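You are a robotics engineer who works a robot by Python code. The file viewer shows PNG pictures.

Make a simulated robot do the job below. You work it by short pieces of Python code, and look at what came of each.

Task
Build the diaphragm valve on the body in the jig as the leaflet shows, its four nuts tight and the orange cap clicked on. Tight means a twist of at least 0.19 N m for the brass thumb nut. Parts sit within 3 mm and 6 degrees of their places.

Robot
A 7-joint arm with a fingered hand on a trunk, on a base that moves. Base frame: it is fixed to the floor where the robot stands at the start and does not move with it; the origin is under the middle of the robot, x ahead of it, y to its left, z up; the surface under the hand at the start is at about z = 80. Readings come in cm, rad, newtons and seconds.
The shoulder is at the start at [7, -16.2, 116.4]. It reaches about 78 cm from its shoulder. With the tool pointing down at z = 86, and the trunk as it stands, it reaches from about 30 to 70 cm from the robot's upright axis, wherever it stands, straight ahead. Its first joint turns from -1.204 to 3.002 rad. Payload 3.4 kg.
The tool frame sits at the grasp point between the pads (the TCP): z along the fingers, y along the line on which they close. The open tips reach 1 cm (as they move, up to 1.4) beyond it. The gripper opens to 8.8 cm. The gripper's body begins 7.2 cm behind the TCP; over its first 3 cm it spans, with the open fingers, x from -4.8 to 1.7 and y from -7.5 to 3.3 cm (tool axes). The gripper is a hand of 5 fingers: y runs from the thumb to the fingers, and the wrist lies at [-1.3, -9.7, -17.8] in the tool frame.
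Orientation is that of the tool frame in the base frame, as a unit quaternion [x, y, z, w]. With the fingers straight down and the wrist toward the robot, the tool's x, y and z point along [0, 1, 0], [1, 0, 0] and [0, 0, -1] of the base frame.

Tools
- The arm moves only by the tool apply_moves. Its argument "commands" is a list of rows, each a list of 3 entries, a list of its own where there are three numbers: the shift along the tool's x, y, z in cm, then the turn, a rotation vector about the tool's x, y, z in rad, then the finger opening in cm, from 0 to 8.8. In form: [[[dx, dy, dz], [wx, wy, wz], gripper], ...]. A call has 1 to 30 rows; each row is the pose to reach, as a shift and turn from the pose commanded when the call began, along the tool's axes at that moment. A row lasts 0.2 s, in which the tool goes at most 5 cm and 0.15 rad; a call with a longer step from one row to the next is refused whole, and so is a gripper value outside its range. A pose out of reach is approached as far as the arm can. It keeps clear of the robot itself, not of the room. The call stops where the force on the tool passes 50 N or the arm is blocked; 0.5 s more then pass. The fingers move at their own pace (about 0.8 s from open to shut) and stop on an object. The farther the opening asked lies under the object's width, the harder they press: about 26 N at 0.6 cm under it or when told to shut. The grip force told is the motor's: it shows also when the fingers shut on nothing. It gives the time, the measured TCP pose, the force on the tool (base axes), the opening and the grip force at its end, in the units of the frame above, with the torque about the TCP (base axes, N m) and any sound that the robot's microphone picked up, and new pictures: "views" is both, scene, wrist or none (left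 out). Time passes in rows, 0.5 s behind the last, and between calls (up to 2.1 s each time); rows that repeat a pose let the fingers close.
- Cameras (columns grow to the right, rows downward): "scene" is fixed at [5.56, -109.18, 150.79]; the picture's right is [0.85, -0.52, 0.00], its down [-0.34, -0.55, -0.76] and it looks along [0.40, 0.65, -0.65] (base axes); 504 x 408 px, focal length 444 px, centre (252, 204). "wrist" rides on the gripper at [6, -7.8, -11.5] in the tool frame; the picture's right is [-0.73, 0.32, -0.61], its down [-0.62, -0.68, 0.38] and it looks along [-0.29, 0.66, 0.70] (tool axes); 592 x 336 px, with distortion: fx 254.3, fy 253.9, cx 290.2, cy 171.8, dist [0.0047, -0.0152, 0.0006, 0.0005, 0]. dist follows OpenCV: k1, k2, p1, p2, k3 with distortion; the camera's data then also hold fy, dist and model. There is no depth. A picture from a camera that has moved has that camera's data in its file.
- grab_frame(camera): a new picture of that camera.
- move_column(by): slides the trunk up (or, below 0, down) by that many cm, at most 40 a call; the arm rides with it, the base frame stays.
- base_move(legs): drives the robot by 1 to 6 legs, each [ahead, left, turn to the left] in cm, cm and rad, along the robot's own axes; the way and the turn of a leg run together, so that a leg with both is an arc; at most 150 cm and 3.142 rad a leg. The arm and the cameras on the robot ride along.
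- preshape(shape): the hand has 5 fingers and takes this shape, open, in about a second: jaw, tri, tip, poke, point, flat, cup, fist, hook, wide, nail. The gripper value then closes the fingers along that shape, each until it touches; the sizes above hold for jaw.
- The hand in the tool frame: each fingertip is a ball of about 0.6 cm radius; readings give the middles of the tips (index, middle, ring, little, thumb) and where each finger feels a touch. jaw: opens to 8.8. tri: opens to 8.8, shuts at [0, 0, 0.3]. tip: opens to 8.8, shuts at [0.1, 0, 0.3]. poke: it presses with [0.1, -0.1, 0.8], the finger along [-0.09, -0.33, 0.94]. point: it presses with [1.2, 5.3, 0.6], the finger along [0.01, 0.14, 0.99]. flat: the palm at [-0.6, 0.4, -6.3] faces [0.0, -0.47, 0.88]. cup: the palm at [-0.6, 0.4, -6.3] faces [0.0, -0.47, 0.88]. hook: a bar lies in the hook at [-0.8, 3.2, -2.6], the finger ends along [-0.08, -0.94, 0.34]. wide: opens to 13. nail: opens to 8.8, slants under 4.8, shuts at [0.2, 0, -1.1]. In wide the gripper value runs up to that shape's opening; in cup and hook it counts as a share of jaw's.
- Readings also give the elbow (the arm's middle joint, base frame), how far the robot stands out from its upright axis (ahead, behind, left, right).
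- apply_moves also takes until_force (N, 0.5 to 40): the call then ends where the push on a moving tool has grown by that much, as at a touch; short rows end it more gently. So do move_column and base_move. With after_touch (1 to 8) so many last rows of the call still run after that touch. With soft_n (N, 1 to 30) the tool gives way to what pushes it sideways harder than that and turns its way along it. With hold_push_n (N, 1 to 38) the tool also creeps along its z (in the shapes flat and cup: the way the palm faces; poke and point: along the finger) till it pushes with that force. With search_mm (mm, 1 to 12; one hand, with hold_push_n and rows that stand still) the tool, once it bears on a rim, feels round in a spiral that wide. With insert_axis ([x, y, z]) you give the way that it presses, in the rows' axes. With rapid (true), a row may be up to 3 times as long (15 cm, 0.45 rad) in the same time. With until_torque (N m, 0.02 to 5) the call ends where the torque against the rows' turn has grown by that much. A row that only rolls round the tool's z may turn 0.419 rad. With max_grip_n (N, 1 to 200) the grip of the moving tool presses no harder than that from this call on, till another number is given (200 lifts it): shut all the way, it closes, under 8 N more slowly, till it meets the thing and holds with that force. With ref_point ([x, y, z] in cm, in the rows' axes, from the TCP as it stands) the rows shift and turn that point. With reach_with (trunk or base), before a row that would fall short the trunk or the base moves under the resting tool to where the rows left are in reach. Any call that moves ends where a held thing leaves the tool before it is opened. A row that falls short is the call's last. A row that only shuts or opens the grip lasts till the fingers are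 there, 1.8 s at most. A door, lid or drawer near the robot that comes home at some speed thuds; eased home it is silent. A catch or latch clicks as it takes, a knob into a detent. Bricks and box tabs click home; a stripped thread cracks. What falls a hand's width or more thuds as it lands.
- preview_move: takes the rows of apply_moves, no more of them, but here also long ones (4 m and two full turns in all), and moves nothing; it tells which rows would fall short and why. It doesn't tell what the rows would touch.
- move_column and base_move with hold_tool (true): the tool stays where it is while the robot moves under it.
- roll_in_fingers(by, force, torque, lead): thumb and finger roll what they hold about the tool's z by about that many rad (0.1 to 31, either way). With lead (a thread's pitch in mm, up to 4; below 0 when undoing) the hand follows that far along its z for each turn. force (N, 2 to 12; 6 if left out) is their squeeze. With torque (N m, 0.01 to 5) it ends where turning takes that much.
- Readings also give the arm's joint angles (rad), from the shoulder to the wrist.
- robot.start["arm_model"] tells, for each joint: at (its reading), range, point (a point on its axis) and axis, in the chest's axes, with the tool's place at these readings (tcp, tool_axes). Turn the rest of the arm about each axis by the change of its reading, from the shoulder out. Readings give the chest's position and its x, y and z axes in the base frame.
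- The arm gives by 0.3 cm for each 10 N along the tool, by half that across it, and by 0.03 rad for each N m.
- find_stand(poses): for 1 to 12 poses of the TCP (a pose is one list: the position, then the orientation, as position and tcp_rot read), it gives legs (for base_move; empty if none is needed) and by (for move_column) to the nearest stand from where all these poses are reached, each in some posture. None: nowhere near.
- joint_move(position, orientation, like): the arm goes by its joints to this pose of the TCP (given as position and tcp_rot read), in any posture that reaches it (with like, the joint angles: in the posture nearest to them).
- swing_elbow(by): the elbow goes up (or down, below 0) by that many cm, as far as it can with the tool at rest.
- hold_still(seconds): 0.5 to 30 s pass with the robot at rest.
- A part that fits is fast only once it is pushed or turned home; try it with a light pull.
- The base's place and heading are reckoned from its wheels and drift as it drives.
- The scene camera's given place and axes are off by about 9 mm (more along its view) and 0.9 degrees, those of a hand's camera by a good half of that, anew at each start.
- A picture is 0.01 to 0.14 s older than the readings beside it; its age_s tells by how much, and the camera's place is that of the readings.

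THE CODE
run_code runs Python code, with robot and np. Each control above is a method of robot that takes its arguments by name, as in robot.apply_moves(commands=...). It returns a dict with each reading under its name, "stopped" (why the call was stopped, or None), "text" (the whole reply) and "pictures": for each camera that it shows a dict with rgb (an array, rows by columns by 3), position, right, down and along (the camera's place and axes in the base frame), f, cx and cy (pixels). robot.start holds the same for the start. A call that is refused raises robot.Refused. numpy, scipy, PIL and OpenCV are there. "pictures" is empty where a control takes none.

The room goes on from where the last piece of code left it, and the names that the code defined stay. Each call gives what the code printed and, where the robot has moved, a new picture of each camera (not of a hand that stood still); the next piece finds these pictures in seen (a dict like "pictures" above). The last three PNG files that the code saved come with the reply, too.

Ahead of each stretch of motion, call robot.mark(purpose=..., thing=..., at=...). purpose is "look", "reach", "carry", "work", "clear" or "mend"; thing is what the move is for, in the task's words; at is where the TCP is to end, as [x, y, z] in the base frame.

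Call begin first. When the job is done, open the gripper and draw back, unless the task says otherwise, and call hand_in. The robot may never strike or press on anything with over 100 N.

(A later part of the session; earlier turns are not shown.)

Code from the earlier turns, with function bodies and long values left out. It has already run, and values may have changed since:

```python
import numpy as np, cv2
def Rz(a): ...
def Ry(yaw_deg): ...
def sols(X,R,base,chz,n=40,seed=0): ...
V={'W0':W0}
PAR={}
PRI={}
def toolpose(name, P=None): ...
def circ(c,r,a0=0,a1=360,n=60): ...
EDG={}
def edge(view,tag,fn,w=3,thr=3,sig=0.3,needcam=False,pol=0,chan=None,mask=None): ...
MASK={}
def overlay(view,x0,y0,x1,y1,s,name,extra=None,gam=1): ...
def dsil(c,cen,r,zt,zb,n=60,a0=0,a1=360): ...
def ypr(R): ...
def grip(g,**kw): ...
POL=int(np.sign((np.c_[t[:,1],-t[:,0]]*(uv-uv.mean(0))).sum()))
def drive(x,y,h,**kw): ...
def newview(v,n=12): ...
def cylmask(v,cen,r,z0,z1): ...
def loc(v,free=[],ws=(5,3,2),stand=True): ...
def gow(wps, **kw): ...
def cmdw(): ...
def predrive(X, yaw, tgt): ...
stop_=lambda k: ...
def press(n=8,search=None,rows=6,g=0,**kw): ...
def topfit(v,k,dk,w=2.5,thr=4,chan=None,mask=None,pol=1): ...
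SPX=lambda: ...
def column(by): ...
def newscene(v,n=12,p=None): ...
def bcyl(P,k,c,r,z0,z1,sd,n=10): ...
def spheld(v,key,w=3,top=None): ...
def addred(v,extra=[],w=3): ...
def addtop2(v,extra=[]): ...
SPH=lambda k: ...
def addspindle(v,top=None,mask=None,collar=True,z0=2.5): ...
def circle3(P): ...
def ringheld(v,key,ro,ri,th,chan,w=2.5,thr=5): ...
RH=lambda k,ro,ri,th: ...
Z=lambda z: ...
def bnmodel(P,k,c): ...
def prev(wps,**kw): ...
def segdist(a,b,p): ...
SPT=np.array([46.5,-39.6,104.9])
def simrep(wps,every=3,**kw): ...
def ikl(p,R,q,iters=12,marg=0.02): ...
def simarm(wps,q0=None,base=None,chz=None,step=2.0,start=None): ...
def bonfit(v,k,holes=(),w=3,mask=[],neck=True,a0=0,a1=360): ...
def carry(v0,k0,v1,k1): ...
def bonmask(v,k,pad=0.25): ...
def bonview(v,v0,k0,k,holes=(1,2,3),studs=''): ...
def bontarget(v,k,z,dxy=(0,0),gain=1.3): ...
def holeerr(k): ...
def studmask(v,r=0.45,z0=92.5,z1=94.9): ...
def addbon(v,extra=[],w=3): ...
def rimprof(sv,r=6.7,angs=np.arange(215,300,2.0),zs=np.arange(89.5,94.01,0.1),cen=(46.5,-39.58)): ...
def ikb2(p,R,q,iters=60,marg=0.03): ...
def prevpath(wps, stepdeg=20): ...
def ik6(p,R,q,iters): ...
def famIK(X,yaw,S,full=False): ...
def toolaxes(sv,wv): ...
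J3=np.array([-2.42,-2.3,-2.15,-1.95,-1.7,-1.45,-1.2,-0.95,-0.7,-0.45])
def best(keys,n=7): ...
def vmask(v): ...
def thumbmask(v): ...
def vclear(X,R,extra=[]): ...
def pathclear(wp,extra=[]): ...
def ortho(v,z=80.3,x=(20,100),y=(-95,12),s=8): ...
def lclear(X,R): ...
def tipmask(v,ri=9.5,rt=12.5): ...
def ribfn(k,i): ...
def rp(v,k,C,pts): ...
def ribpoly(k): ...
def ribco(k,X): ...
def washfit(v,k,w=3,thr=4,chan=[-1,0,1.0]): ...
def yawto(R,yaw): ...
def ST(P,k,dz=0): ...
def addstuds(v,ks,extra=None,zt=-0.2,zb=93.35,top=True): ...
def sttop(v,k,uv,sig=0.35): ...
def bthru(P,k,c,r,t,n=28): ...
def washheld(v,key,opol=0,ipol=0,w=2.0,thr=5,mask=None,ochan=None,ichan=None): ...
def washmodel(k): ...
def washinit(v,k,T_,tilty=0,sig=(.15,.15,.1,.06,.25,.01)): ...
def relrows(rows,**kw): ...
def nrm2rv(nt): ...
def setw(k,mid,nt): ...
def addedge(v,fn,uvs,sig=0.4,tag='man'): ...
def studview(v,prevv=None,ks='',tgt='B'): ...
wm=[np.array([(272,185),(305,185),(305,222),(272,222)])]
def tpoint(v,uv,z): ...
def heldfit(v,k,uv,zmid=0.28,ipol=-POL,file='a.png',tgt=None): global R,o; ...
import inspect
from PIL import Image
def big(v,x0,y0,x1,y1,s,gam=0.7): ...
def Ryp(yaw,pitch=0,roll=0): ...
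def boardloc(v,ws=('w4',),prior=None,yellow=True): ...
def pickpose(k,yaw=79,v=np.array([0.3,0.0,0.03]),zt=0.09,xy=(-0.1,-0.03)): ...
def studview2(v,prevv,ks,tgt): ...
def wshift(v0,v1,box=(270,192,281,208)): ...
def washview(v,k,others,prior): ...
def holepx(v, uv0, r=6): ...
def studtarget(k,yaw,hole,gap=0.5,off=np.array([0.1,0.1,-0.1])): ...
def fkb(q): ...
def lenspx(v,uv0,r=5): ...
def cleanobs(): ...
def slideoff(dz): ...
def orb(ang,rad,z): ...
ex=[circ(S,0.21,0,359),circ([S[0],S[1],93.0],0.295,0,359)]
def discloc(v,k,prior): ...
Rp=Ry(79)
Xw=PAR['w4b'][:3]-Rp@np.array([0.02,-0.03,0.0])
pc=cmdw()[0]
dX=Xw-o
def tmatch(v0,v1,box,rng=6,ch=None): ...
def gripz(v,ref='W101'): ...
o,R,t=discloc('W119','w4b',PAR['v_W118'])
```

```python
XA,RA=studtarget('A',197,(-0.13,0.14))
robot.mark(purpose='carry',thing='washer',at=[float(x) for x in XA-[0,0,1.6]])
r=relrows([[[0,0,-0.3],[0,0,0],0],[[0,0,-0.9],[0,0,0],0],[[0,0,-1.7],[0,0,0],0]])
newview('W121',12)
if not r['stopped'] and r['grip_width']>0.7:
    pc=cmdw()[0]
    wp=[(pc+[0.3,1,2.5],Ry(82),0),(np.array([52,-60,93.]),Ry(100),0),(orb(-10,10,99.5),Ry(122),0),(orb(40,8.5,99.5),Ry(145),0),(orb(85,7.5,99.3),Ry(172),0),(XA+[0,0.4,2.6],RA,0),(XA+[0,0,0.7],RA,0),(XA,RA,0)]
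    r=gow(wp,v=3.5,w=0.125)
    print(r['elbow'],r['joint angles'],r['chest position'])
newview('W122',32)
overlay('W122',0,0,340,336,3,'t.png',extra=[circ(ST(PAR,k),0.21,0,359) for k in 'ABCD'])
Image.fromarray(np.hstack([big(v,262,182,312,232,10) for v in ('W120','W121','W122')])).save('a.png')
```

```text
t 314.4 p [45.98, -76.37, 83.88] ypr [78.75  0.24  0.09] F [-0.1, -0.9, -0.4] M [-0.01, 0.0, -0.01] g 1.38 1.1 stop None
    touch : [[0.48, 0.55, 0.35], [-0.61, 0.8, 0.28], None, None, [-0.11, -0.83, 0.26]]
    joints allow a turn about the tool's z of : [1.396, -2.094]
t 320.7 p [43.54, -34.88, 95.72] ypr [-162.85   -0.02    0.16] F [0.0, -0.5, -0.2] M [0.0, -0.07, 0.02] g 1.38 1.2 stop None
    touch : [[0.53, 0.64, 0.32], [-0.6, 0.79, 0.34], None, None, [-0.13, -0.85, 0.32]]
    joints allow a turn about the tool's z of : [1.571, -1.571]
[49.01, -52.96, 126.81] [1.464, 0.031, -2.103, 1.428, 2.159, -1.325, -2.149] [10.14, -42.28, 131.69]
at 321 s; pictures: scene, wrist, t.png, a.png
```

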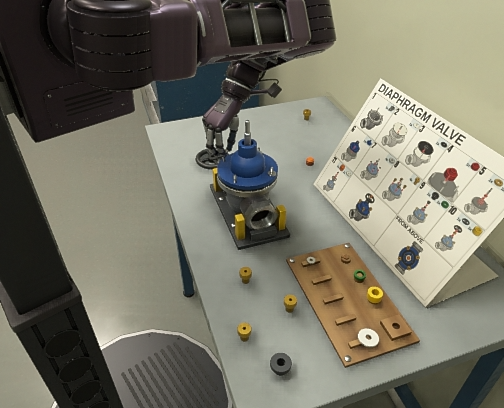

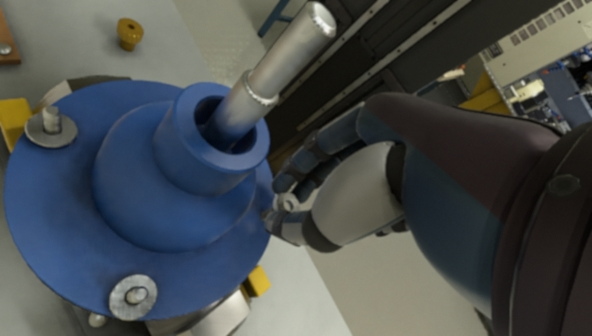

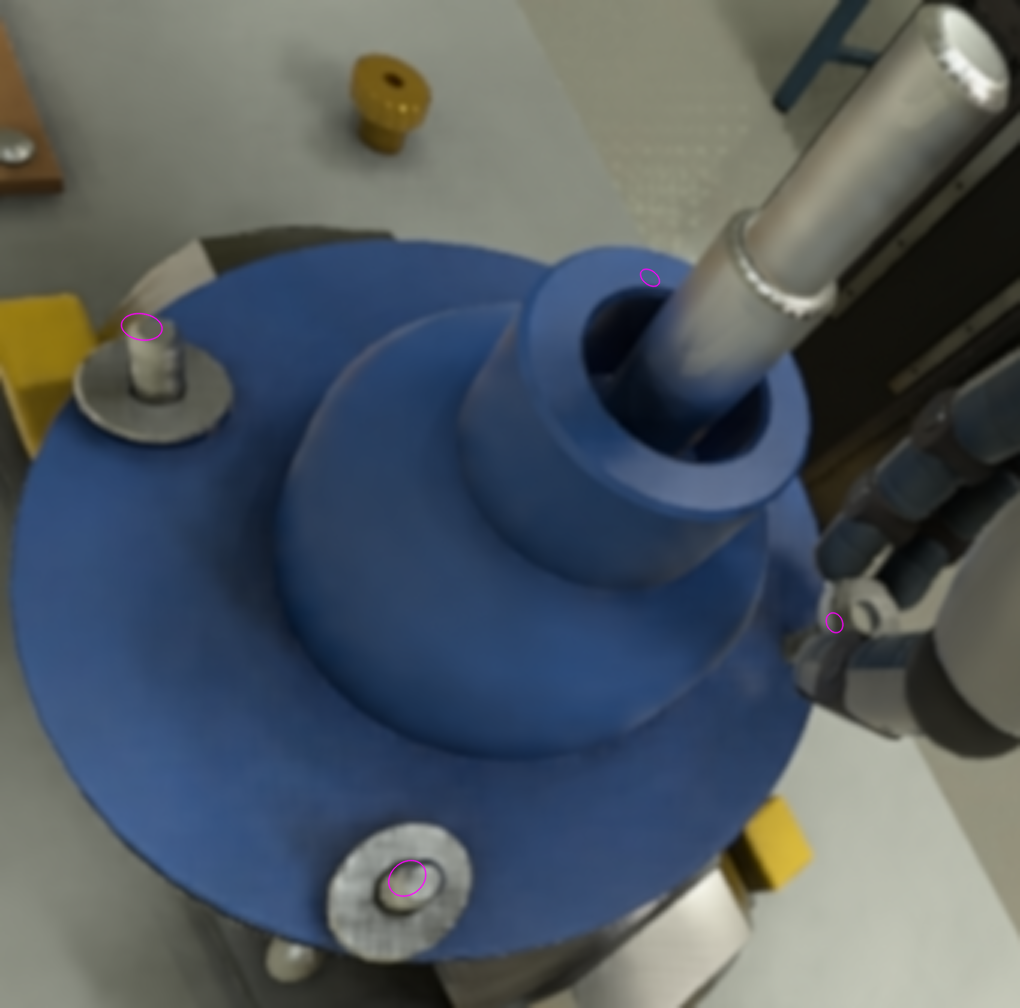

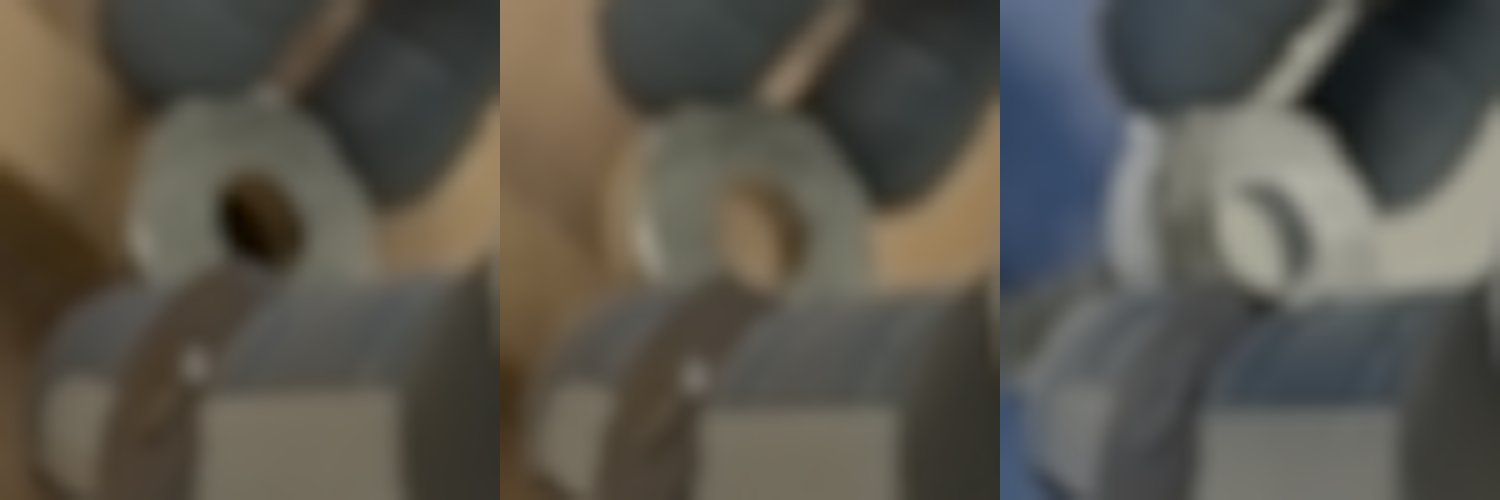

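```python
def studloc(v,prior,bare,washers,tgt,nuts='',zt=-0.8,ws=(5,3,2)):
    PRI['v_'+v]=(np.array(prior,float).copy(),np.array([.15,.15,.08,.002,.002,.002])); PAR['v_'+v][:]=PRI['v_'+v][0]
    mk=[cylmask(v,ST(PAR,k),1.05,92.9,93.5) for k in washers]+[cylmask(v,ST(PAR,k),1.5,92.9,97) for k in nuts]
    addbon(v,wm+mk); addstuds(v,bare)
    for k in washers:
        edge(v,'wsh'+k,(lambda P,c,k=k:dsil(c,ST(P,k),P['wad'][0],93.38,93.0,40)),needcam=True,w=3,thr=8,chan=[1,0,-1],pol=-POL*-1*-1,mask=[cylmask(v,ST(PAR,k),0.4,93.3,94.9)],sig=0.6)
        EDG[(v,'wsh'+k)]['pol']=0
    if tgt: addstuds(v,tgt,wm,zt)
    loc(v,stand=False,ws=ws); o,R=toolpose(v)
    s_=R.T@(ST(PAR,tgt)-o) if tgt else None
    if tgt: print('stud in tool',s_.round(2),ypr(R))
    return o,R,s_
o,R,s_=studloc('W122',[0.1,0.0,0,0,0,0],'','BC','A')
overlay('W122',0,60,340,336,4,'t.png',extra=[circ(ST(PAR,k),0.21,0,359) for k in 'ABCD'])
overlay('W122',255,182,305,227,14,'a.png',extra=ex,gam=0.7)
```

```text
fit: n 137 median|r| 0.276
fit: n 141 median|r| 0.276
fit: n 142 median|r| 0.283
v_W122 [ 0.0309 -0.1437 -0.0965 -0.0027 -0.0016 -0.0029] +- [0.013 0.01  0.007 0.001 0.001 0.001]
stud in tool [-0.17  0.1   0.8 ] [-163.1    -0.03    0.34]
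at 321 s; pictures: t.png, a.png
```

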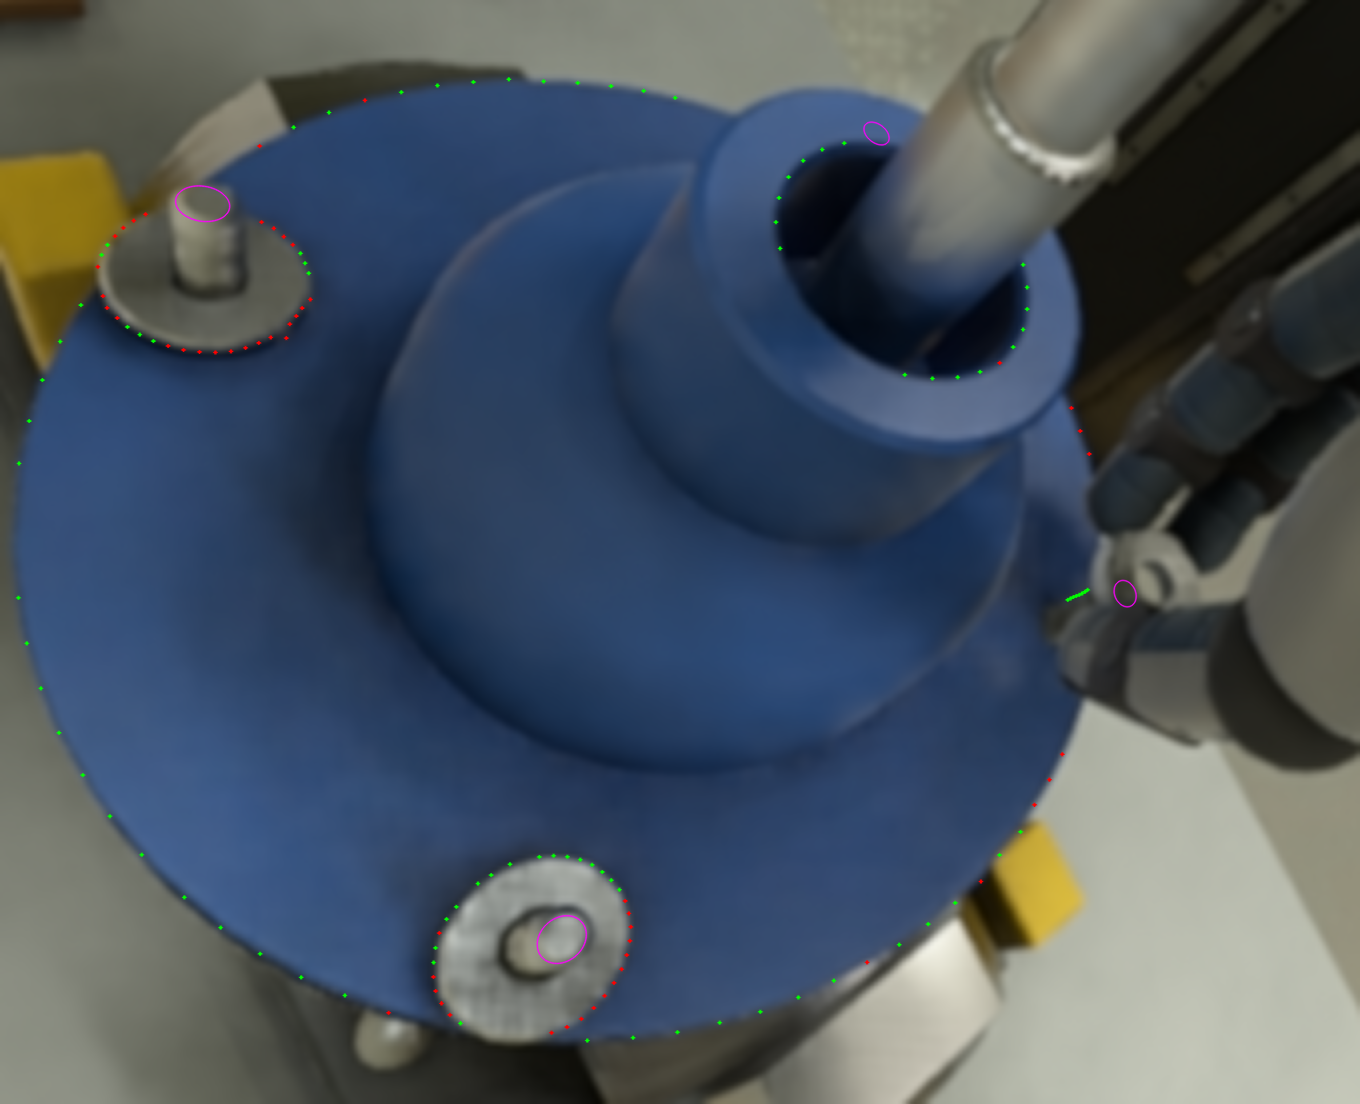

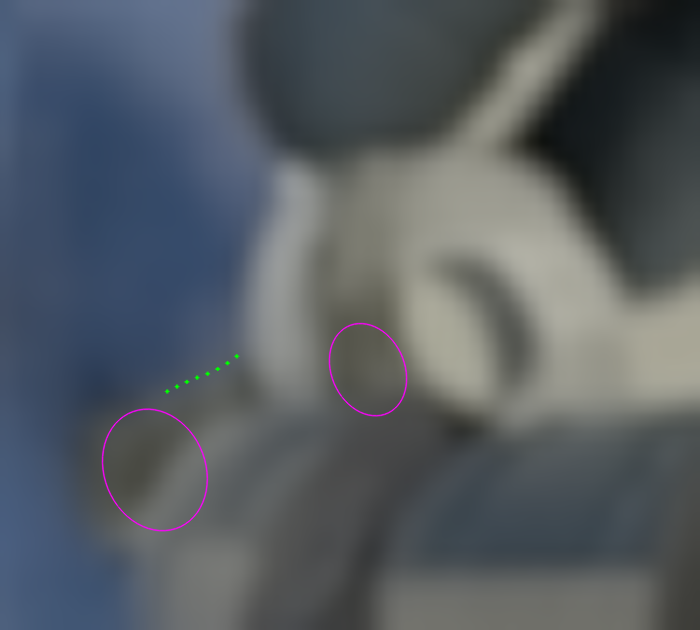

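```python
HOLE=np.array([-0.255,0.06])
r=relrows([[[0.085,0.04,0.15],[0,0,0],0],[[0.085,0.04,0.3],[0,0,0],0]])
newview('W123',32); o,R,s_=studloc('W123',PAR['v_W122'],'','BC','A',zt=-1.0); print('miss',(s_[:2]-HOLE).round(2))
overlay('W123',255,182,305,227,14,'t.png',extra=ex,gam=0.7)
Image.fromarray(np.vstack([np.hstack([big('W122',255,182,305,227,14),big('W123',255,182,305,227,14)]),np.hstack([big('W111',255,182,305,227,14),np.array(Image.open('t.png'))])])).save('a.png')
```

```text
t 321.3 p [43.68, -35.03, 95.53] ypr [-162.85   -0.02    0.16] F [-0.6, 0.2, 0.6] M [0.03, -0.02, -0.02] g 1.38 1.9 stop None
    touch : [[0.59, 0.58, 0.34], [-0.53, 0.83, 0.32], None, None, [-0.17, -0.79, 0.16]]
    joints allow a turn about the tool's z of : [1.571, -1.571]
fit: n 133 median|r| 0.284
fit: n 131 median|r| 0.308
fit: n 131 median|r| 0.301
v_W123 [-0.0383 -0.1019 -0.1153 -0.0031 -0.0017 -0.0033] +- [0.013 0.01  0.007 0.001 0.001 0.001]
stud in tool [-0.24  0.06  0.6 ] [-163.17   -0.07    0.36]
miss [ 0.01 -0.  ]
at 321 s; pictures: scene, wrist, t.png, a.png
```

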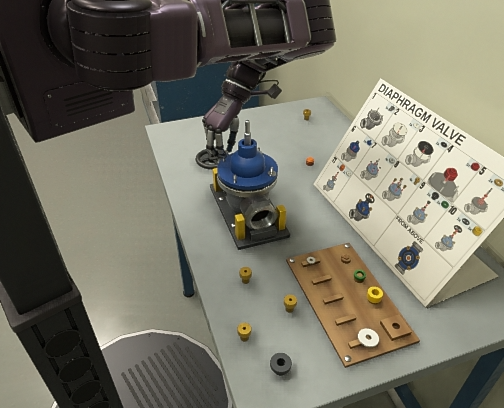

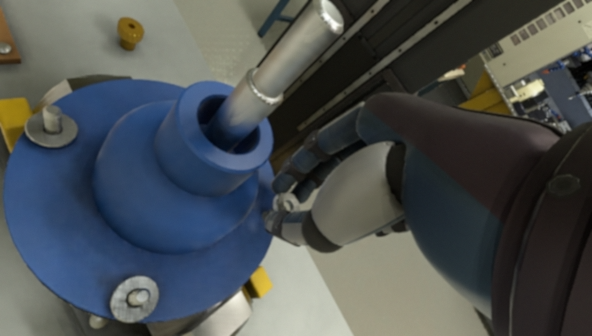

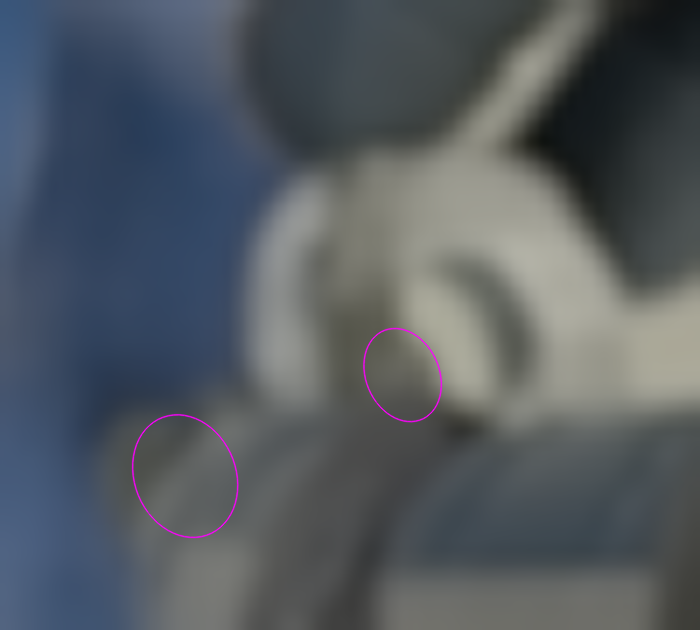

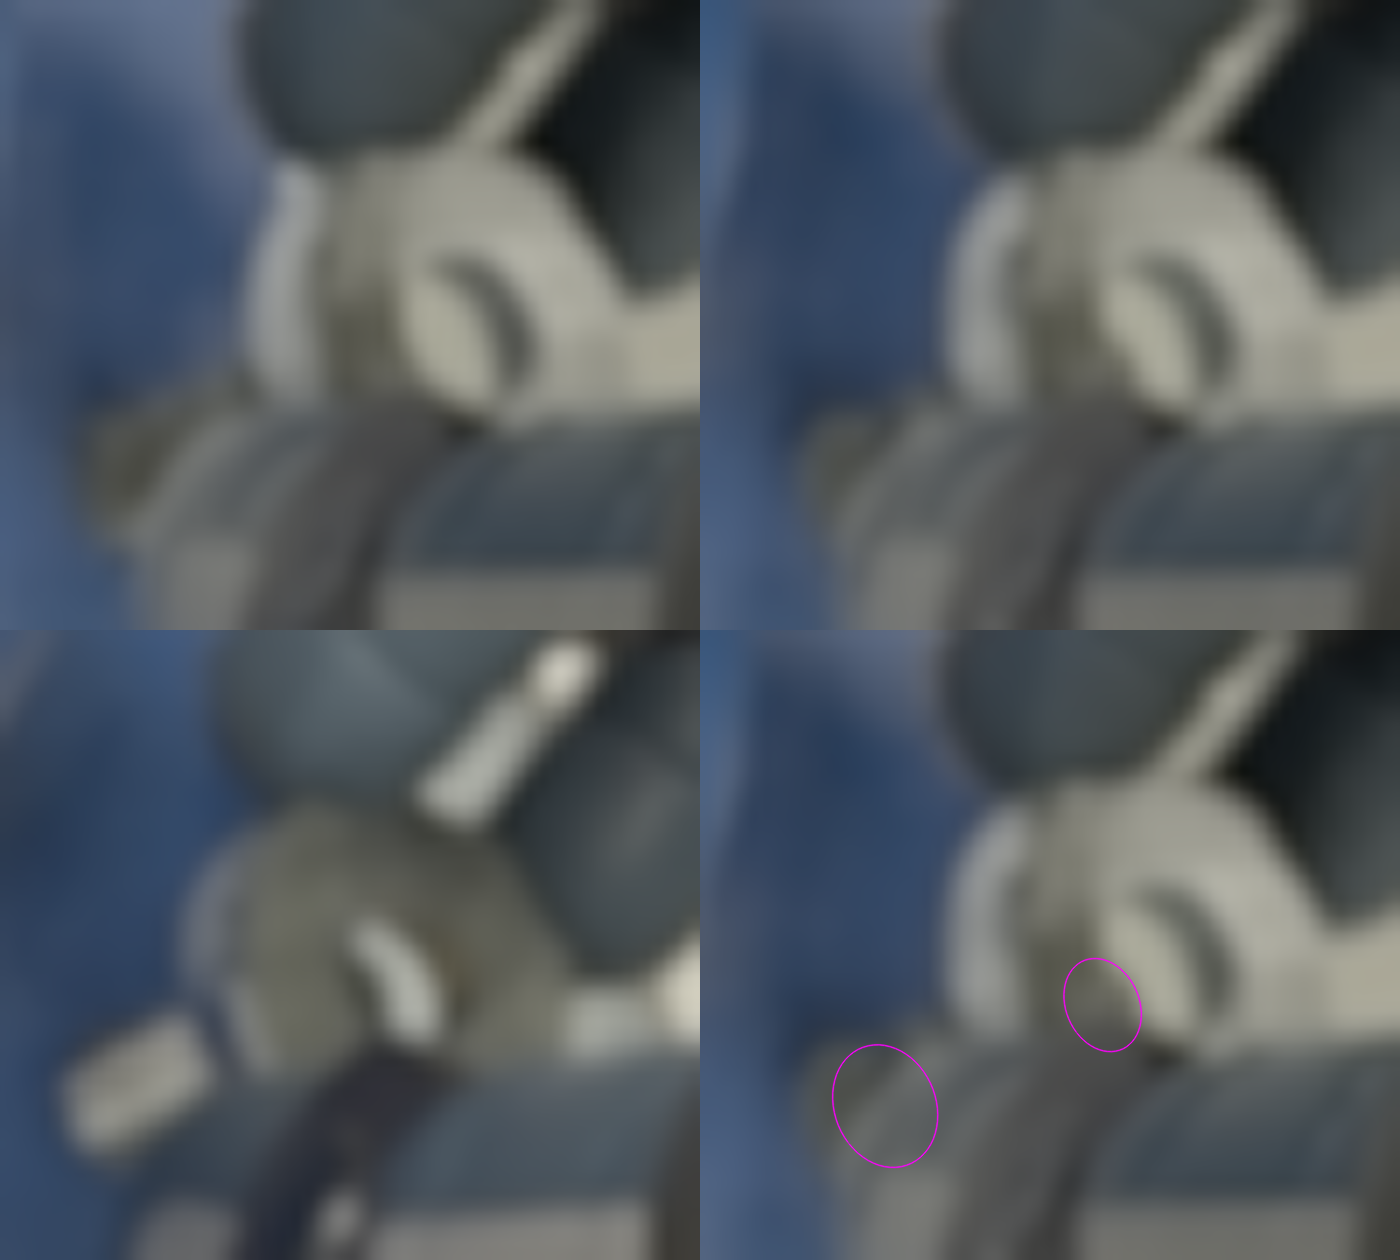

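```python
r=relrows([[[0,0,0.14],[0,0,0],0],[[0,0,0.27],[0,0,0],0],[[0,0,0.38],[0,0,0],0]])
newview('W124',32); o,R,s_=studloc('W124',PAR['v_W123'],'','BC','A',zt=-1.2); print('miss',(s_[:2]-HOLE).round(2),tmatch('W123','W124',(270,190,284,206),4))
overlay('W124',255,182,305,227,14,'t.png',extra=ex,gam=0.7)
Image.fromarray(np.hstack([big('W123',255,182,305,227,14),big('W124',255,182,305,227,14)])).save('a.png')
```

```text
t 322.3 p [43.61, -34.94, 95.07] ypr [-162.85   -0.02    0.16] F [-0.5, 0.3, -0.4] M [0.0, -0.01, 0.02] g 1.38 1.2 stop None
    touch : [[0.51, 0.64, 0.26], [-0.57, 0.8, 0.35], None, None, [-0.03, -0.75, 0.23]]
    joints allow a turn about the tool's z of : [1.571, -1.571]
fit: n 114 median|r| 0.247
fit: n 132 median|r| 0.325
fit: n 131 median|r| 0.336
v_W124 [ 0.1158 -0.006  -0.1446 -0.0026 -0.002  -0.0039] +- [0.013 0.009 0.006 0.001 0.001 0.001]
stud in tool [-0.17  0.09  0.19] [-163.3    -0.04    0.36]
miss [0.09 0.03] (array([0.3, 0.1]), 0.95)
at 322 s; pictures: scene, wrist, t.png, a.png
```

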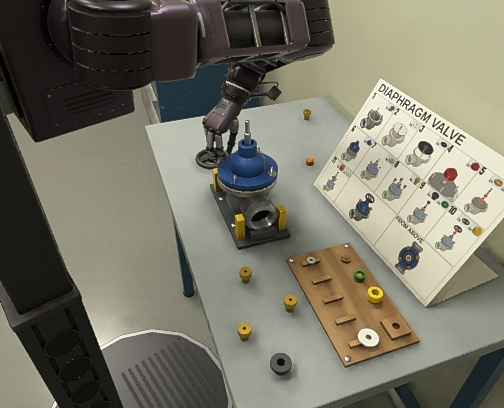

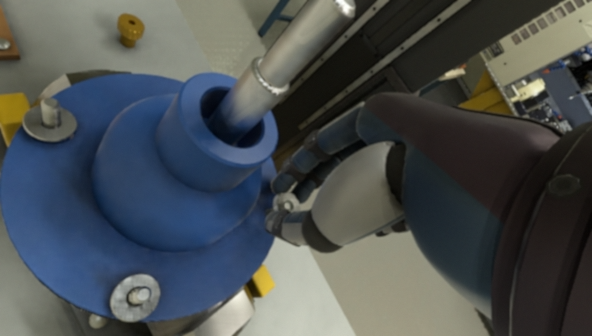

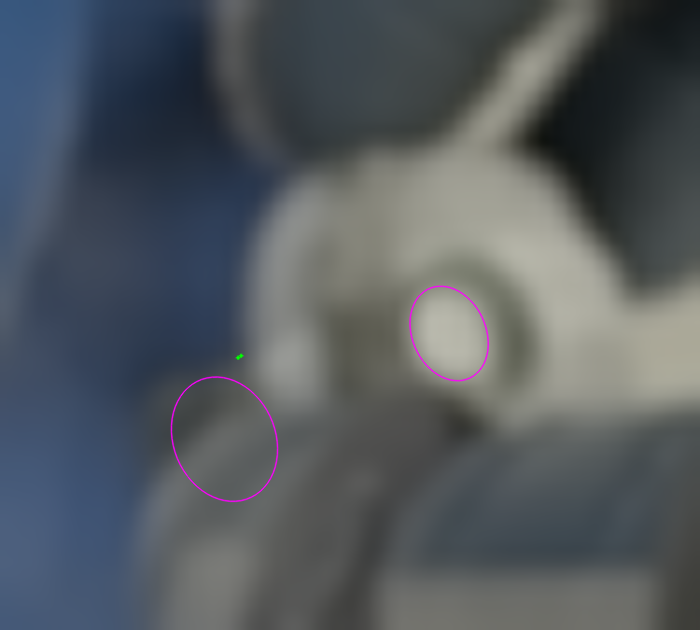

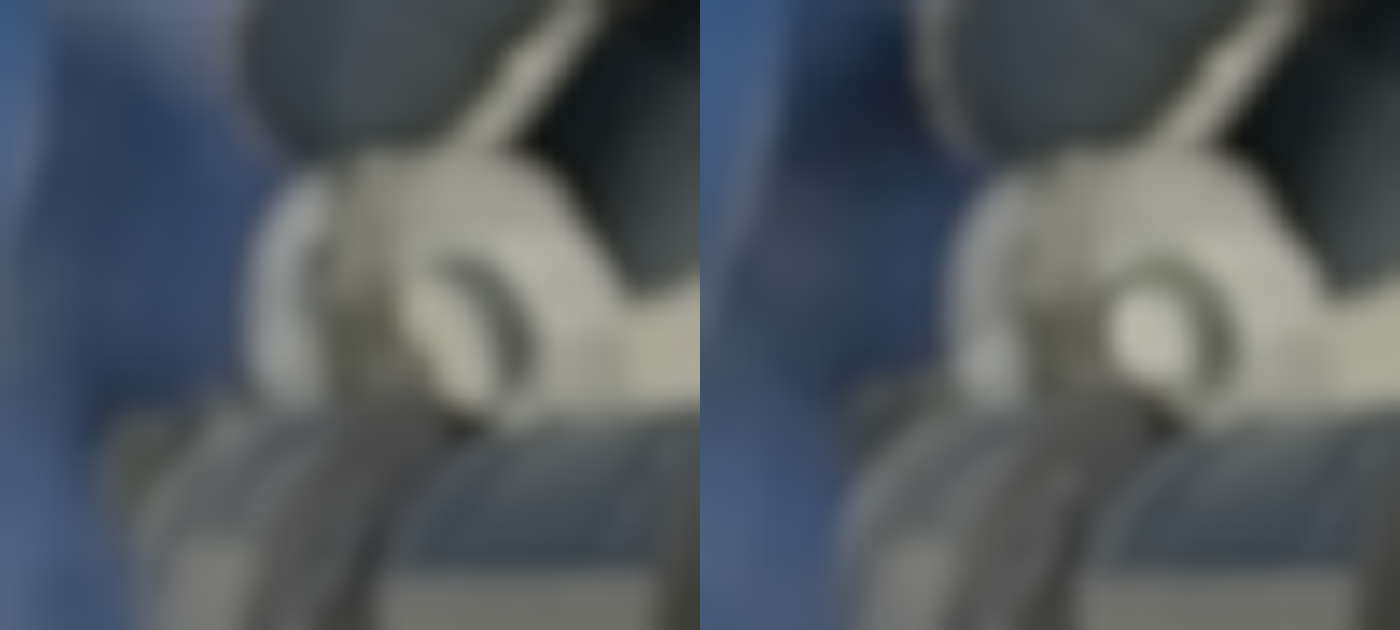

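```python
r=relrows([[[0.03,0.01,0.3],[0,0,0],0],[[0.04,0.01,0.62],[0,0,0],0],[[0.04,0.01,0.8],[0,0,0],0]])
X=cmdw()[0]; robot.mark(purpose='clear',thing='washer',at=[float(X[0]),float(X[1]),float(X[2]+3)])
r=grip(2.8)
newview('W125',12)
Image.fromarray(big('W125',240,170,320,240,10)).save('a.png')
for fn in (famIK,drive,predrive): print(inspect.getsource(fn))
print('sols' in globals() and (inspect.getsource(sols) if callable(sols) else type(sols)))
```

```text
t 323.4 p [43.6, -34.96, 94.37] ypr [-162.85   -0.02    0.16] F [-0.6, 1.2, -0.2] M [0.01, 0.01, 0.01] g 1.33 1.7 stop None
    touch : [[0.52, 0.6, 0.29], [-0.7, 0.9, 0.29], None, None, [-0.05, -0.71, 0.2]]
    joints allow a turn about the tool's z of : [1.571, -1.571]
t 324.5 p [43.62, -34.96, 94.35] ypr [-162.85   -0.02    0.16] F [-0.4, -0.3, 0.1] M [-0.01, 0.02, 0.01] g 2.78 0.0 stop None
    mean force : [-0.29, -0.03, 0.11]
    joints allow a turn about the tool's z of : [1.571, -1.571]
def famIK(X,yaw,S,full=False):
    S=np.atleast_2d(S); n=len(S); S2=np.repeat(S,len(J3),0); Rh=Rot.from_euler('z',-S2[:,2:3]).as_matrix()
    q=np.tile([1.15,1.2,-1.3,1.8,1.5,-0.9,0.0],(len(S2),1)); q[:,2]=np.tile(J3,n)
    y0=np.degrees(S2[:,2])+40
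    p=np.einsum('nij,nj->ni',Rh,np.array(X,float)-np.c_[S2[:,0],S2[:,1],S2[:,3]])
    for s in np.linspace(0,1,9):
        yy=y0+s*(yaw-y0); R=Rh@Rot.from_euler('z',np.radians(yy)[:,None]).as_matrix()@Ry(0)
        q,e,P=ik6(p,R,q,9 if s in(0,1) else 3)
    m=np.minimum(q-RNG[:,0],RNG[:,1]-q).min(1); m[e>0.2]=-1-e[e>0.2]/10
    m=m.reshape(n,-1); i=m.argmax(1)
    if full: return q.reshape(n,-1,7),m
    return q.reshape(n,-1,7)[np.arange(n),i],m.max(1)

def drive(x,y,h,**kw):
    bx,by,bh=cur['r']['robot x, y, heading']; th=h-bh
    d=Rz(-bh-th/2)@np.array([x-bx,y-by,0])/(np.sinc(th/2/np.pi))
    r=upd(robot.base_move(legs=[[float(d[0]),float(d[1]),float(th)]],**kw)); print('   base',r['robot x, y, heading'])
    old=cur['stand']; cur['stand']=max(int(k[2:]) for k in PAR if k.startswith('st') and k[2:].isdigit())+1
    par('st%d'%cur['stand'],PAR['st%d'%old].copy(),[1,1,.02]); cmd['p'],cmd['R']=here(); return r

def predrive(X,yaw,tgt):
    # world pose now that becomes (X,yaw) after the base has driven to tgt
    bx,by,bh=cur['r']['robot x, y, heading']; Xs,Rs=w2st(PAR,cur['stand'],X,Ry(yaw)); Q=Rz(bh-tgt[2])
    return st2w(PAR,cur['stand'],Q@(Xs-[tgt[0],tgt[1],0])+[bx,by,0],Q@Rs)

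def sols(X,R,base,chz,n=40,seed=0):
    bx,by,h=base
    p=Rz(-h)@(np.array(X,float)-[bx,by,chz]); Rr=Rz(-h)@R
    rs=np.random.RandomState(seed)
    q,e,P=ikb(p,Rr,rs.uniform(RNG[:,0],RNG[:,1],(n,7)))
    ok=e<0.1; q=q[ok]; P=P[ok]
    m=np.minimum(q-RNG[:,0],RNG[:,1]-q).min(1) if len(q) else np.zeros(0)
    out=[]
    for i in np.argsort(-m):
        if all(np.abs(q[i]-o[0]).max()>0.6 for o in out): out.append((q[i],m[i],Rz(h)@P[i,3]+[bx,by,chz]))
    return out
at 325 s; pictures: scene, wrist, a.png
```

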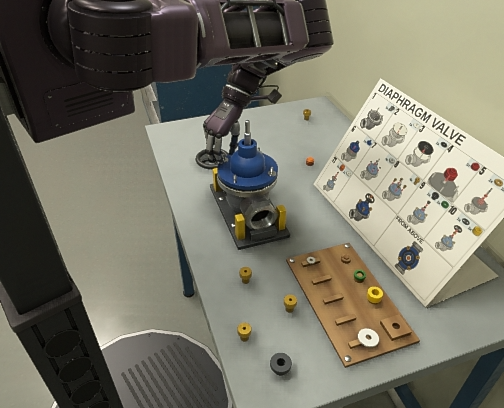

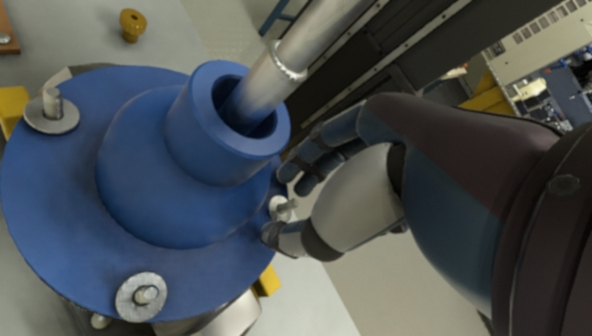

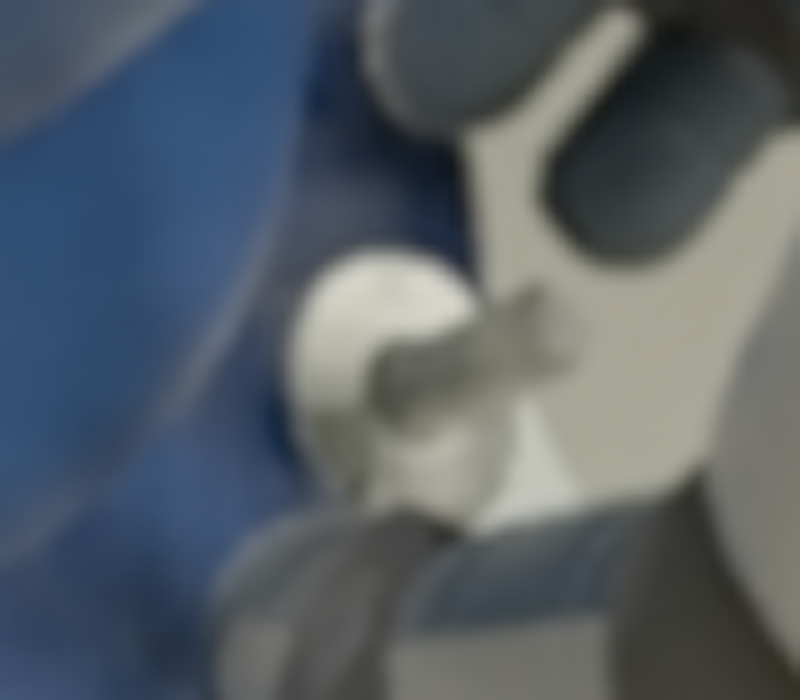

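```python
import itertools,time as _t
SG=np.array([[x,y,h,z] for x in (-10,-6,-2,2,6,10) for y in (-46,-41,-36,-31,-26) for h in (-0.45,-0.3,-0.15,0,0.15) for z in (124,132)])
def marg(X,yaws,S): return np.max([famIK(X,y,S)[1] for y in yaws],0)
t0=_t.time()
Dp=ST(PAR,'D')+[0,0,1.0]
mD=marg(Dp,(-30,-42),SG); mW=marg(PAR['w1d'][:3],(79,),SG); print(_t.time()-t0)
ok=(mD>0.08)
S2=SG[ok]; print(ok.sum())
mC=marg(ST(PAR,'C')+[0,0,1.5],(20,45),S2); mB=marg(ST(PAR,'B')+[0,0,1.5],(100,120),S2); mA=marg(ST(PAR,'A')+[0,0,1.5],(180,),S2)
mn=[marg(np.array(X),(-10,30),S2) for X in ([35.2,-58,82.8],[38.85,-68.3,82.8],[28,-69,82.8])]
tab=np.c_[S2,mD[ok],mW[ok],mC,mB,mA,np.array(mn).T]
np.set_printoptions(linewidth=200,suppress=True)
sc=np.minimum(np.minimum(tab[:,4],tab[:,6]),np.minimum(tab[:,7],tab[:,5]))
print(tab[np.argsort(-sc)[:25]].round(2))
```

```text
1.8897805213928223
159
[[ -2.   -36.    -0.3  124.     0.23   0.29   0.67   0.26  -0.49   0.6    0.89   0.6 ]
 [ -2.   -41.    -0.15 124.     0.17   0.52   0.64   0.4   -0.34   0.46   0.73   0.43]
 [ -6.   -46.     0.   124.     0.17   0.56   0.65   0.29  -1.27   0.49   0.71   0.39]
 [  2.   -36.    -0.3  124.     0.17   0.44   0.64   0.42  -0.11   0.47   0.79   0.51]
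 [ -6.   -46.     0.15 124.     0.15   0.57   0.64   0.41  -0.45   0.42   0.65   0.36]
 [ -6.   -41.     0.15 124.     0.15   0.48   0.68   0.42  -0.2    0.46   0.75   0.47]
 [ -6.   -41.     0.   124.     0.15   0.46   0.68   0.33  -1.06   0.52   0.8    0.49]
 [-10.   -41.     0.15 124.     0.15   0.34   0.71   0.2   -1.2    0.59   0.9    0.56]
 [ -2.   -46.     0.   132.     0.15   0.59   0.7    0.45  -1.16   0.65   0.85   0.58]
 [ -2.   -46.     0.15 124.     0.15   0.69   0.62   0.54  -0.08   0.31   0.52   0.28]
 [ -2.   -41.     0.   124.     0.15   0.6    0.63   0.47  -0.12   0.4    0.67   0.4 ]
 [ -2.   -41.    -0.15 132.     0.15   0.17   0.74   0.32  -1.16   0.74   1.     0.71]
 [ -2.   -46.     0.   124.     0.15   0.68   0.62   0.46  -0.28   0.37   0.57   0.3 ]
 [ -6.   -36.     0.   124.     0.15   0.32   0.71   0.32  -0.28   0.58   0.93   0.62]
 [ -2.   -31.    -0.15 124.     0.15   0.23   0.7    0.36  -0.13   0.6    0.99   0.71]
 [ -6.   -46.     0.15 132.     0.15   0.52   0.77   0.39  -1.23   0.7    0.92   0.64]
 [ -2.   -36.    -0.15 124.     0.15   0.41   0.67   0.4   -0.19   0.52   0.85   0.56]
 [  6.   -31.    -0.3  124.     0.15   0.43   0.58   0.53   0.11   0.44   0.81   0.59]
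 [  6.   -26.    -0.45 124.     0.15   0.22   0.67   0.4    0.03   0.62   0.87   0.81]
 [  2.   -31.    -0.3  124.     0.15   0.32   0.67   0.42  -0.06   0.55   0.93   0.66]
 [  2.   -36.    -0.15 124.     0.15   0.53   0.64   0.52   0.01   0.4    0.72   0.48]
 [  2.   -36.    -0.3  132.     0.15   0.17   0.73   0.36  -0.13   0.74   1.06   0.78]
 [  2.   -41.     0.   124.     0.15   0.69   0.54   0.6    0.07   0.29   0.55   0.33]
 [ -2.   -36.     0.   124.     0.15   0.49   0.68   0.48  -0.05   0.46   0.79   0.53]
 [  6.   -31.    -0.45 124.     0.15   0.41   0.64   0.42  -0.03   0.51   0.88   0.63]]
at 325 s; pictures: none, as the robot has not moved
```

```python
SG=np.array([[x,y,h,z] for x in (0,3,6,9,12) for y in (-37,-34,-31,-28,-25) for h in (-0.6,-0.45,-0.3,-0.15,0) for z in (118,124,130)])
mD=np.minimum(marg(ST(PAR,'D')+[0,0,-0.5],(-33,),SG),marg(ST(PAR,'D')+[0,0,4.5],(-33,),SG)); ok=mD>0.08; S2=SG[ok]; print(ok.sum())
mW=marg(PAR['w1d'][:3],(79,),S2)
mC=marg(ST(PAR,'C')+[0,0,1.5],(33,),S2); mB=marg(ST(PAR,'B')+[0,0,1.5],(115,),S2); mA=marg(ST(PAR,'A')+[0,0,1.5],(187,),S2)
mn=[marg(np.array(X),(30,),S2) for X in ([35.2,-58,82.8],[38.85,-68.3,82.8],[28,-69,82.8])]
tab=np.c_[S2,mD[ok],mW,mC,mB,mA,np.array(mn).T]
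print(tab[np.argsort(-tab[:,4:].min(1))[:12]].round(2))
SF=np.array([[x,y,h,z] for x in (12,15,18,21) for y in (-30,-25,-20,-15,-10) for h in (-0.15,0,0.2,0.4,0.6) for z in (112,118,124)])
SF=SF[np.hypot(SF[:,0]-44.3,SF[:,1]-5.8)>30]
m4=marg(np.array([84.8,-11.4,82.7]),(0,30,60),SF); ok=m4>0.05; S3=SF[ok]; print(ok.sum())
tab=np.c_[S3,m4[ok],marg(ST(PAR,'D')+[0,0,1.5],(-33,),S3),marg(ST(PAR,'C')+[0,0,1.5],(33,60),S3),marg(ST(PAR,'B')+[0,0,1.5],(100,120),S3),marg(ST(PAR,'A')+[0,0,1.5],(187,),S3)]
print(tab[np.argsort(-tab[:,5:].max(1))[:25]].round(2))
```

```text
149
[[  9.   -25.    -0.45 124.     0.08   0.32   0.53   0.26   0.12   0.57   0.85   0.8 ]
 [  6.   -31.    -0.3  124.     0.12   0.43   0.51   0.32   0.08   0.44   0.81   0.59]
 [  9.   -28.    -0.45 124.     0.11   0.42   0.51   0.3    0.06   0.5    0.89   0.69]
 [  6.   -34.    -0.3  124.     0.15   0.5    0.51   0.35   0.04   0.39   0.72   0.5 ]
 [  3.   -34.    -0.15 124.     0.11   0.51   0.52   0.33   0.03   0.41   0.74   0.52]
 [  3.   -37.     0.   118.     0.13   0.58   0.37   0.37   0.03   0.14   0.46   0.26]
 [  6.   -37.    -0.15 118.     0.14   0.62   0.35   0.4    0.02   0.11   0.42   0.22]
 [  6.   -28.    -0.3  118.     0.08   0.41   0.47   0.24   0.02   0.35   0.76   0.55]
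 [  9.   -31.    -0.45 124.     0.13   0.49   0.49   0.34   0.02   0.43   0.79   0.58]
 [  6.   -31.    -0.3  118.     0.12   0.49   0.46   0.28   0.02   0.28   0.66   0.44]
 [  9.   -31.    -0.45 118.     0.11   0.49   0.44   0.3    0.01   0.27   0.64   0.43]
 [  6.   -25.    -0.45 124.     0.15   0.16   0.64   0.2    0.     0.65   0.84   0.85]]
147
[[ 15.   -10.     0.2  124.     0.49  -0.17   0.58   0.43  -0.21]
 [ 15.   -10.     0.   118.     0.17  -0.25   0.54   0.25  -0.12]
 [ 15.   -10.     0.2  118.     0.62  -0.26   0.53   0.25  -0.34]
 [ 12.   -15.     0.4  124.     0.19  -0.23   0.43   0.52  -0.16]
 [ 18.   -10.     0.2  124.     0.76  -0.2    0.51   0.49  -0.19]
 [ 12.   -15.     0.6  124.     0.6   -0.19   0.2    0.48   0.06]
 [ 18.   -10.     0.   118.     0.56  -0.31   0.47   0.22  -0.19]
 [ 15.   -10.     0.2  112.     0.74  -0.27   0.45   0.14  -0.5 ]
 [ 18.   -10.     0.4  124.     0.88  -0.18   0.16   0.45  -0.01]
 [ 12.   -20.     0.6  124.     0.55  -0.33   0.2    0.45   0.07]
 [ 15.   -10.     0.   112.     0.45  -0.26   0.44   0.14  -0.25]
 [ 18.   -10.     0.2  118.     0.82  -0.51   0.44   0.36  -0.38]
 [ 15.   -10.     0.4  124.     0.75  -0.3    0.28   0.44  -0.11]
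 [ 12.   -15.     0.2  112.     0.42  -0.35   0.44   0.08  -0.31]
 [ 15.   -15.     0.4  124.     0.69  -0.28   0.32   0.44  -0.16]
 [ 18.   -10.     0.   112.     0.64  -0.33   0.43   0.09  -0.25]
 [ 15.   -15.     0.6  124.     0.92  -0.22   0.04   0.42   0.11]
 [ 15.   -20.     0.4  124.     0.53  -1.04   0.26   0.41   0.01]
 [ 12.   -10.     0.4  124.     0.51  -0.09   0.38   0.41   0.05]
 [ 18.   -15.     0.4  124.     0.87  -0.31   0.24   0.4    0.02]
 [ 18.   -15.     0.6  124.     0.88  -0.23  -0.83   0.4    0.01]
 [ 18.   -10.     0.6  124.     0.95  -0.17  -1.05   0.4    0.09]
 [ 15.   -15.     0.   112.     0.16  -0.39   0.39   0.27  -0.07]
 [ 12.   -20.     0.4  118.     0.43  -1.21   0.29   0.39  -0.17]
 [ 15.   -15.     0.2  118.     0.5   -1.08   0.36   0.39  -0.12]]
at 325 s; pictures: none, as the robot has not moved
```

```python
def armpts(q,S):
    t_,Rq,P,A=fkb(np.array(q)[None]); return P[0]@Rz(S[2]).T+[S[0],S[1],S[3]]
for S_ in ([6,-31,-0.3,124],[9,-25,-0.45,124],[3,-34,-0.3,124],[6,-31,-0.3,128]):
    print(S_)
    for k,yaw in (('D',-30),('D',-40),('A',185),('A',195)):
        q,m=famIK(ST(PAR,k)+[0,0,1.0],yaw,S_,full=True); q=q[0]; m=m[0]; i=m.argmax(); P=armpts(q[i],S_)
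        print('  ',k,yaw,'m',m.round(2),'q',q[i].round(2),'el',P[3].round(0),'fore',round(min(segdist(P[3],P[4],SPT),segdist(P[4],P[5],SPT)),1),'upper',round(segdist(P[2],P[3],SPT),1))
print(J3)
```

```text
[6, -31, -0.3, 124]
   D -30 m [ 0.15  0.01 -0.16 -0.35 -0.53 -0.66 -0.75 -0.76 -0.63 -0.29] q [ 1.98 -0.02 -2.42  2.32  0.9  -1.25  2.75] el [ 37. -54. 134.] fore 16.4 upper 34.4
   D -40 m [ 0.13  0.   -0.19 -0.41 -0.62 -0.77 -0.86 -0.85 -0.66 -0.22] q [ 2.01 -0.1  -2.42  2.27  1.05 -1.23  2.87] el [ 37. -52. 135.] fore 15.9 upper 34.1
   A 185 m [ 0.09  0.03 -0.05 -0.18 -0.36 -0.55 -0.76 -0.97 -1.16 -1.28] q [ 1.85 -0.27 -2.42  1.32  2.7  -1.33 -2.56] el [ 38. -47. 130.] fore 12.7 upper 27.5
   A 195 m [ 0.05 -0.01 -0.1  -0.24 -0.43 -0.63 -0.84 -1.05 -1.23 -1.3 ] q [ 1.86 -0.31 -2.42  1.32  2.64 -1.37 -2.67] el [ 38. -46. 130.] fore 13.4 upper 27.2
[9, -25, -0.45, 124]
   D -30 m [ 0.12  0.   -0.14 -0.28 -0.43 -0.55 -0.63 -0.67 -0.62 -0.41] q [ 1.94  0.1  -2.42  2.39  0.74 -1.29  2.61] el [ 35. -56. 133.] fore 16.4 upper 34.7
   D -40 m [ 0.13 -0.03 -0.19 -0.37 -0.54 -0.68 -0.76 -0.77 -0.66 -0.33] q [ 1.97  0.02 -2.42  2.36  0.88 -1.29  2.76] el [ 35. -54. 134.] fore 15.9 upper 34.0
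   A 185 m [ 0.13  0.06 -0.04 -0.19 -0.39 -0.61 -0.84 -1.07 -1.28 -1.36] q [ 1.9  -0.28 -2.42  1.44  2.64 -1.29 -2.62] el [ 38. -45. 131.] fore 12.8 upper 28.2
   A 195 m [ 0.08  0.02 -0.08 -0.25 -0.46 -0.69 -0.92 -1.16 -1.34 -1.33] q [ 1.91 -0.32 -2.42  1.45  2.58 -1.31 -2.72] el [ 38. -44. 132.] fore 13.5 upper 28.2
[3, -34, -0.3, 124]
   D -30 m [ 0.15  0.12 -0.07 -0.28 -0.48 -0.63 -0.72 -0.72 -0.56 -0.2 ] q [ 2.03 -0.15 -2.42  2.17  1.01 -1.12  2.72] el [ 34. -53. 136.] fore 16.4 upper 35.9
   D -40 m [ 0.15  0.1  -0.11 -0.34 -0.56 -0.73 -0.83 -0.8  -0.59 -0.29] q [ 2.06 -0.22 -2.42  2.12  1.18 -1.11  2.8 ] el [ 34. -51. 136.] fore 15.9 upper 35.6
   A 185 m [-0.06 -0.1  -0.16 -0.26 -0.41 -0.57 -0.74 -0.9  -1.04 -1.13] q [ 1.76 -0.38 -2.42  1.04 -0.42  1.47  0.55] el [ 36. -47. 127.] fore 12.5 upper 25.9
   A 195 m [-0.11 -0.15 -0.22 -0.33 -0.48 -0.64 -0.81 -0.97 -1.09 -1.15] q [ 1.77 -0.42 -2.42  1.03  2.65 -1.52 -2.71] el [ 35. -46. 127.] fore 13.1 upper 25.7
[6, -31, -0.3, 128]
   D -30 m [ 0.06 -0.07 -0.21 -0.36 -0.49 -0.58 -0.62 -0.6  -0.47 -0.2 ] q [ 1.79  0.02 -2.42  2.25  0.79 -1.35  2.71] el [ 38. -56. 133.] fore 16.4 upper 33.6
   D -40 m [ 0.07 -0.09 -0.25 -0.43 -0.59 -0.69 -0.74 -0.69 -0.52 -0.17] q [ 1.82 -0.05 -2.42  2.21  0.94 -1.35  2.84] el [ 38. -54. 133.] fore 15.9 upper 33.1
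   A 185 m [ 0.1   0.05 -0.04 -0.17 -0.35 -0.54 -0.73 -0.92 -1.08 -1.17] q [ 1.72 -0.27 -2.42  1.25  2.6  -1.31 -2.54] el [ 39. -47. 130.] fore 12.7 upper 27.6
   A 195 m [ 0.06 -0.   -0.1  -0.23 -0.42 -0.61 -0.81 -0.99 -1.14 -1.18] q [ 1.73 -0.31 -2.42  1.25  2.54 -1.35 -2.64] el [ 39. -46. 130.] fore 13.4 upper 27.3
[-2.42 -2.3  -2.15 -1.95 -1.7  -1.45 -1.2  -0.95 -0.7  -0.45]
at 325 s; pictures: none, as the robot has not moved
```

```python
for S_ in ([-2,-36,-0.3,124],[-3,-39,-0.25,124],[-4,-40,-0.2,124],[-3,-41,-0.2,128],[-4,-43,-0.1,132],[-5,-40,-0.2,120]):
    out=[]
    for X,yaw in ((ST(PAR,'D')+[0,0,-0.5],-33),(ST(PAR,'D')+[0,0,4],-33),(PAR['w1d'][:3],79),(ST(PAR,'B')+[0,0,1.5],110),(ST(PAR,'C')+[0,0,1.5],33)):
        q,m=famIK(X,yaw,S_,full=True); m=m[0]; out.append((round(m.max(),2),int((m>0.05).sum())))
    print(S_,[(float(a),b) for a,b in out])
```

```text
[-2, -36, -0.3, 124] [(0.19, 2), (0.27, 3), (0.29, 6), (-0.03, 0), (0.62, 8)]
[-3, -39, -0.25, 124] [(0.19, 2), (0.23, 3), (0.36, 7), (-1.07, 0), (0.62, 8)]
[-4, -40, -0.2, 124] [(0.19, 2), (0.26, 3), (0.38, 7), (-1.09, 0), (0.62, 8)]
[-3, -41, -0.2, 128] [(0.15, 2), (0.19, 2), (0.39, 8), (-1.14, 0), (0.62, 8)]
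[-4, -43, -0.1, 132] [(0.15, 2), (0.15, 2), (-1.07, 0), (-1.18, 0), (0.65, 10)]
[-5, -40, -0.2, 120] [(0.25, 3), (0.26, 3), (0.36, 6), (-1.15, 0), (0.62, 8)]
at 325 s; pictures: none, as the robot has not moved
```

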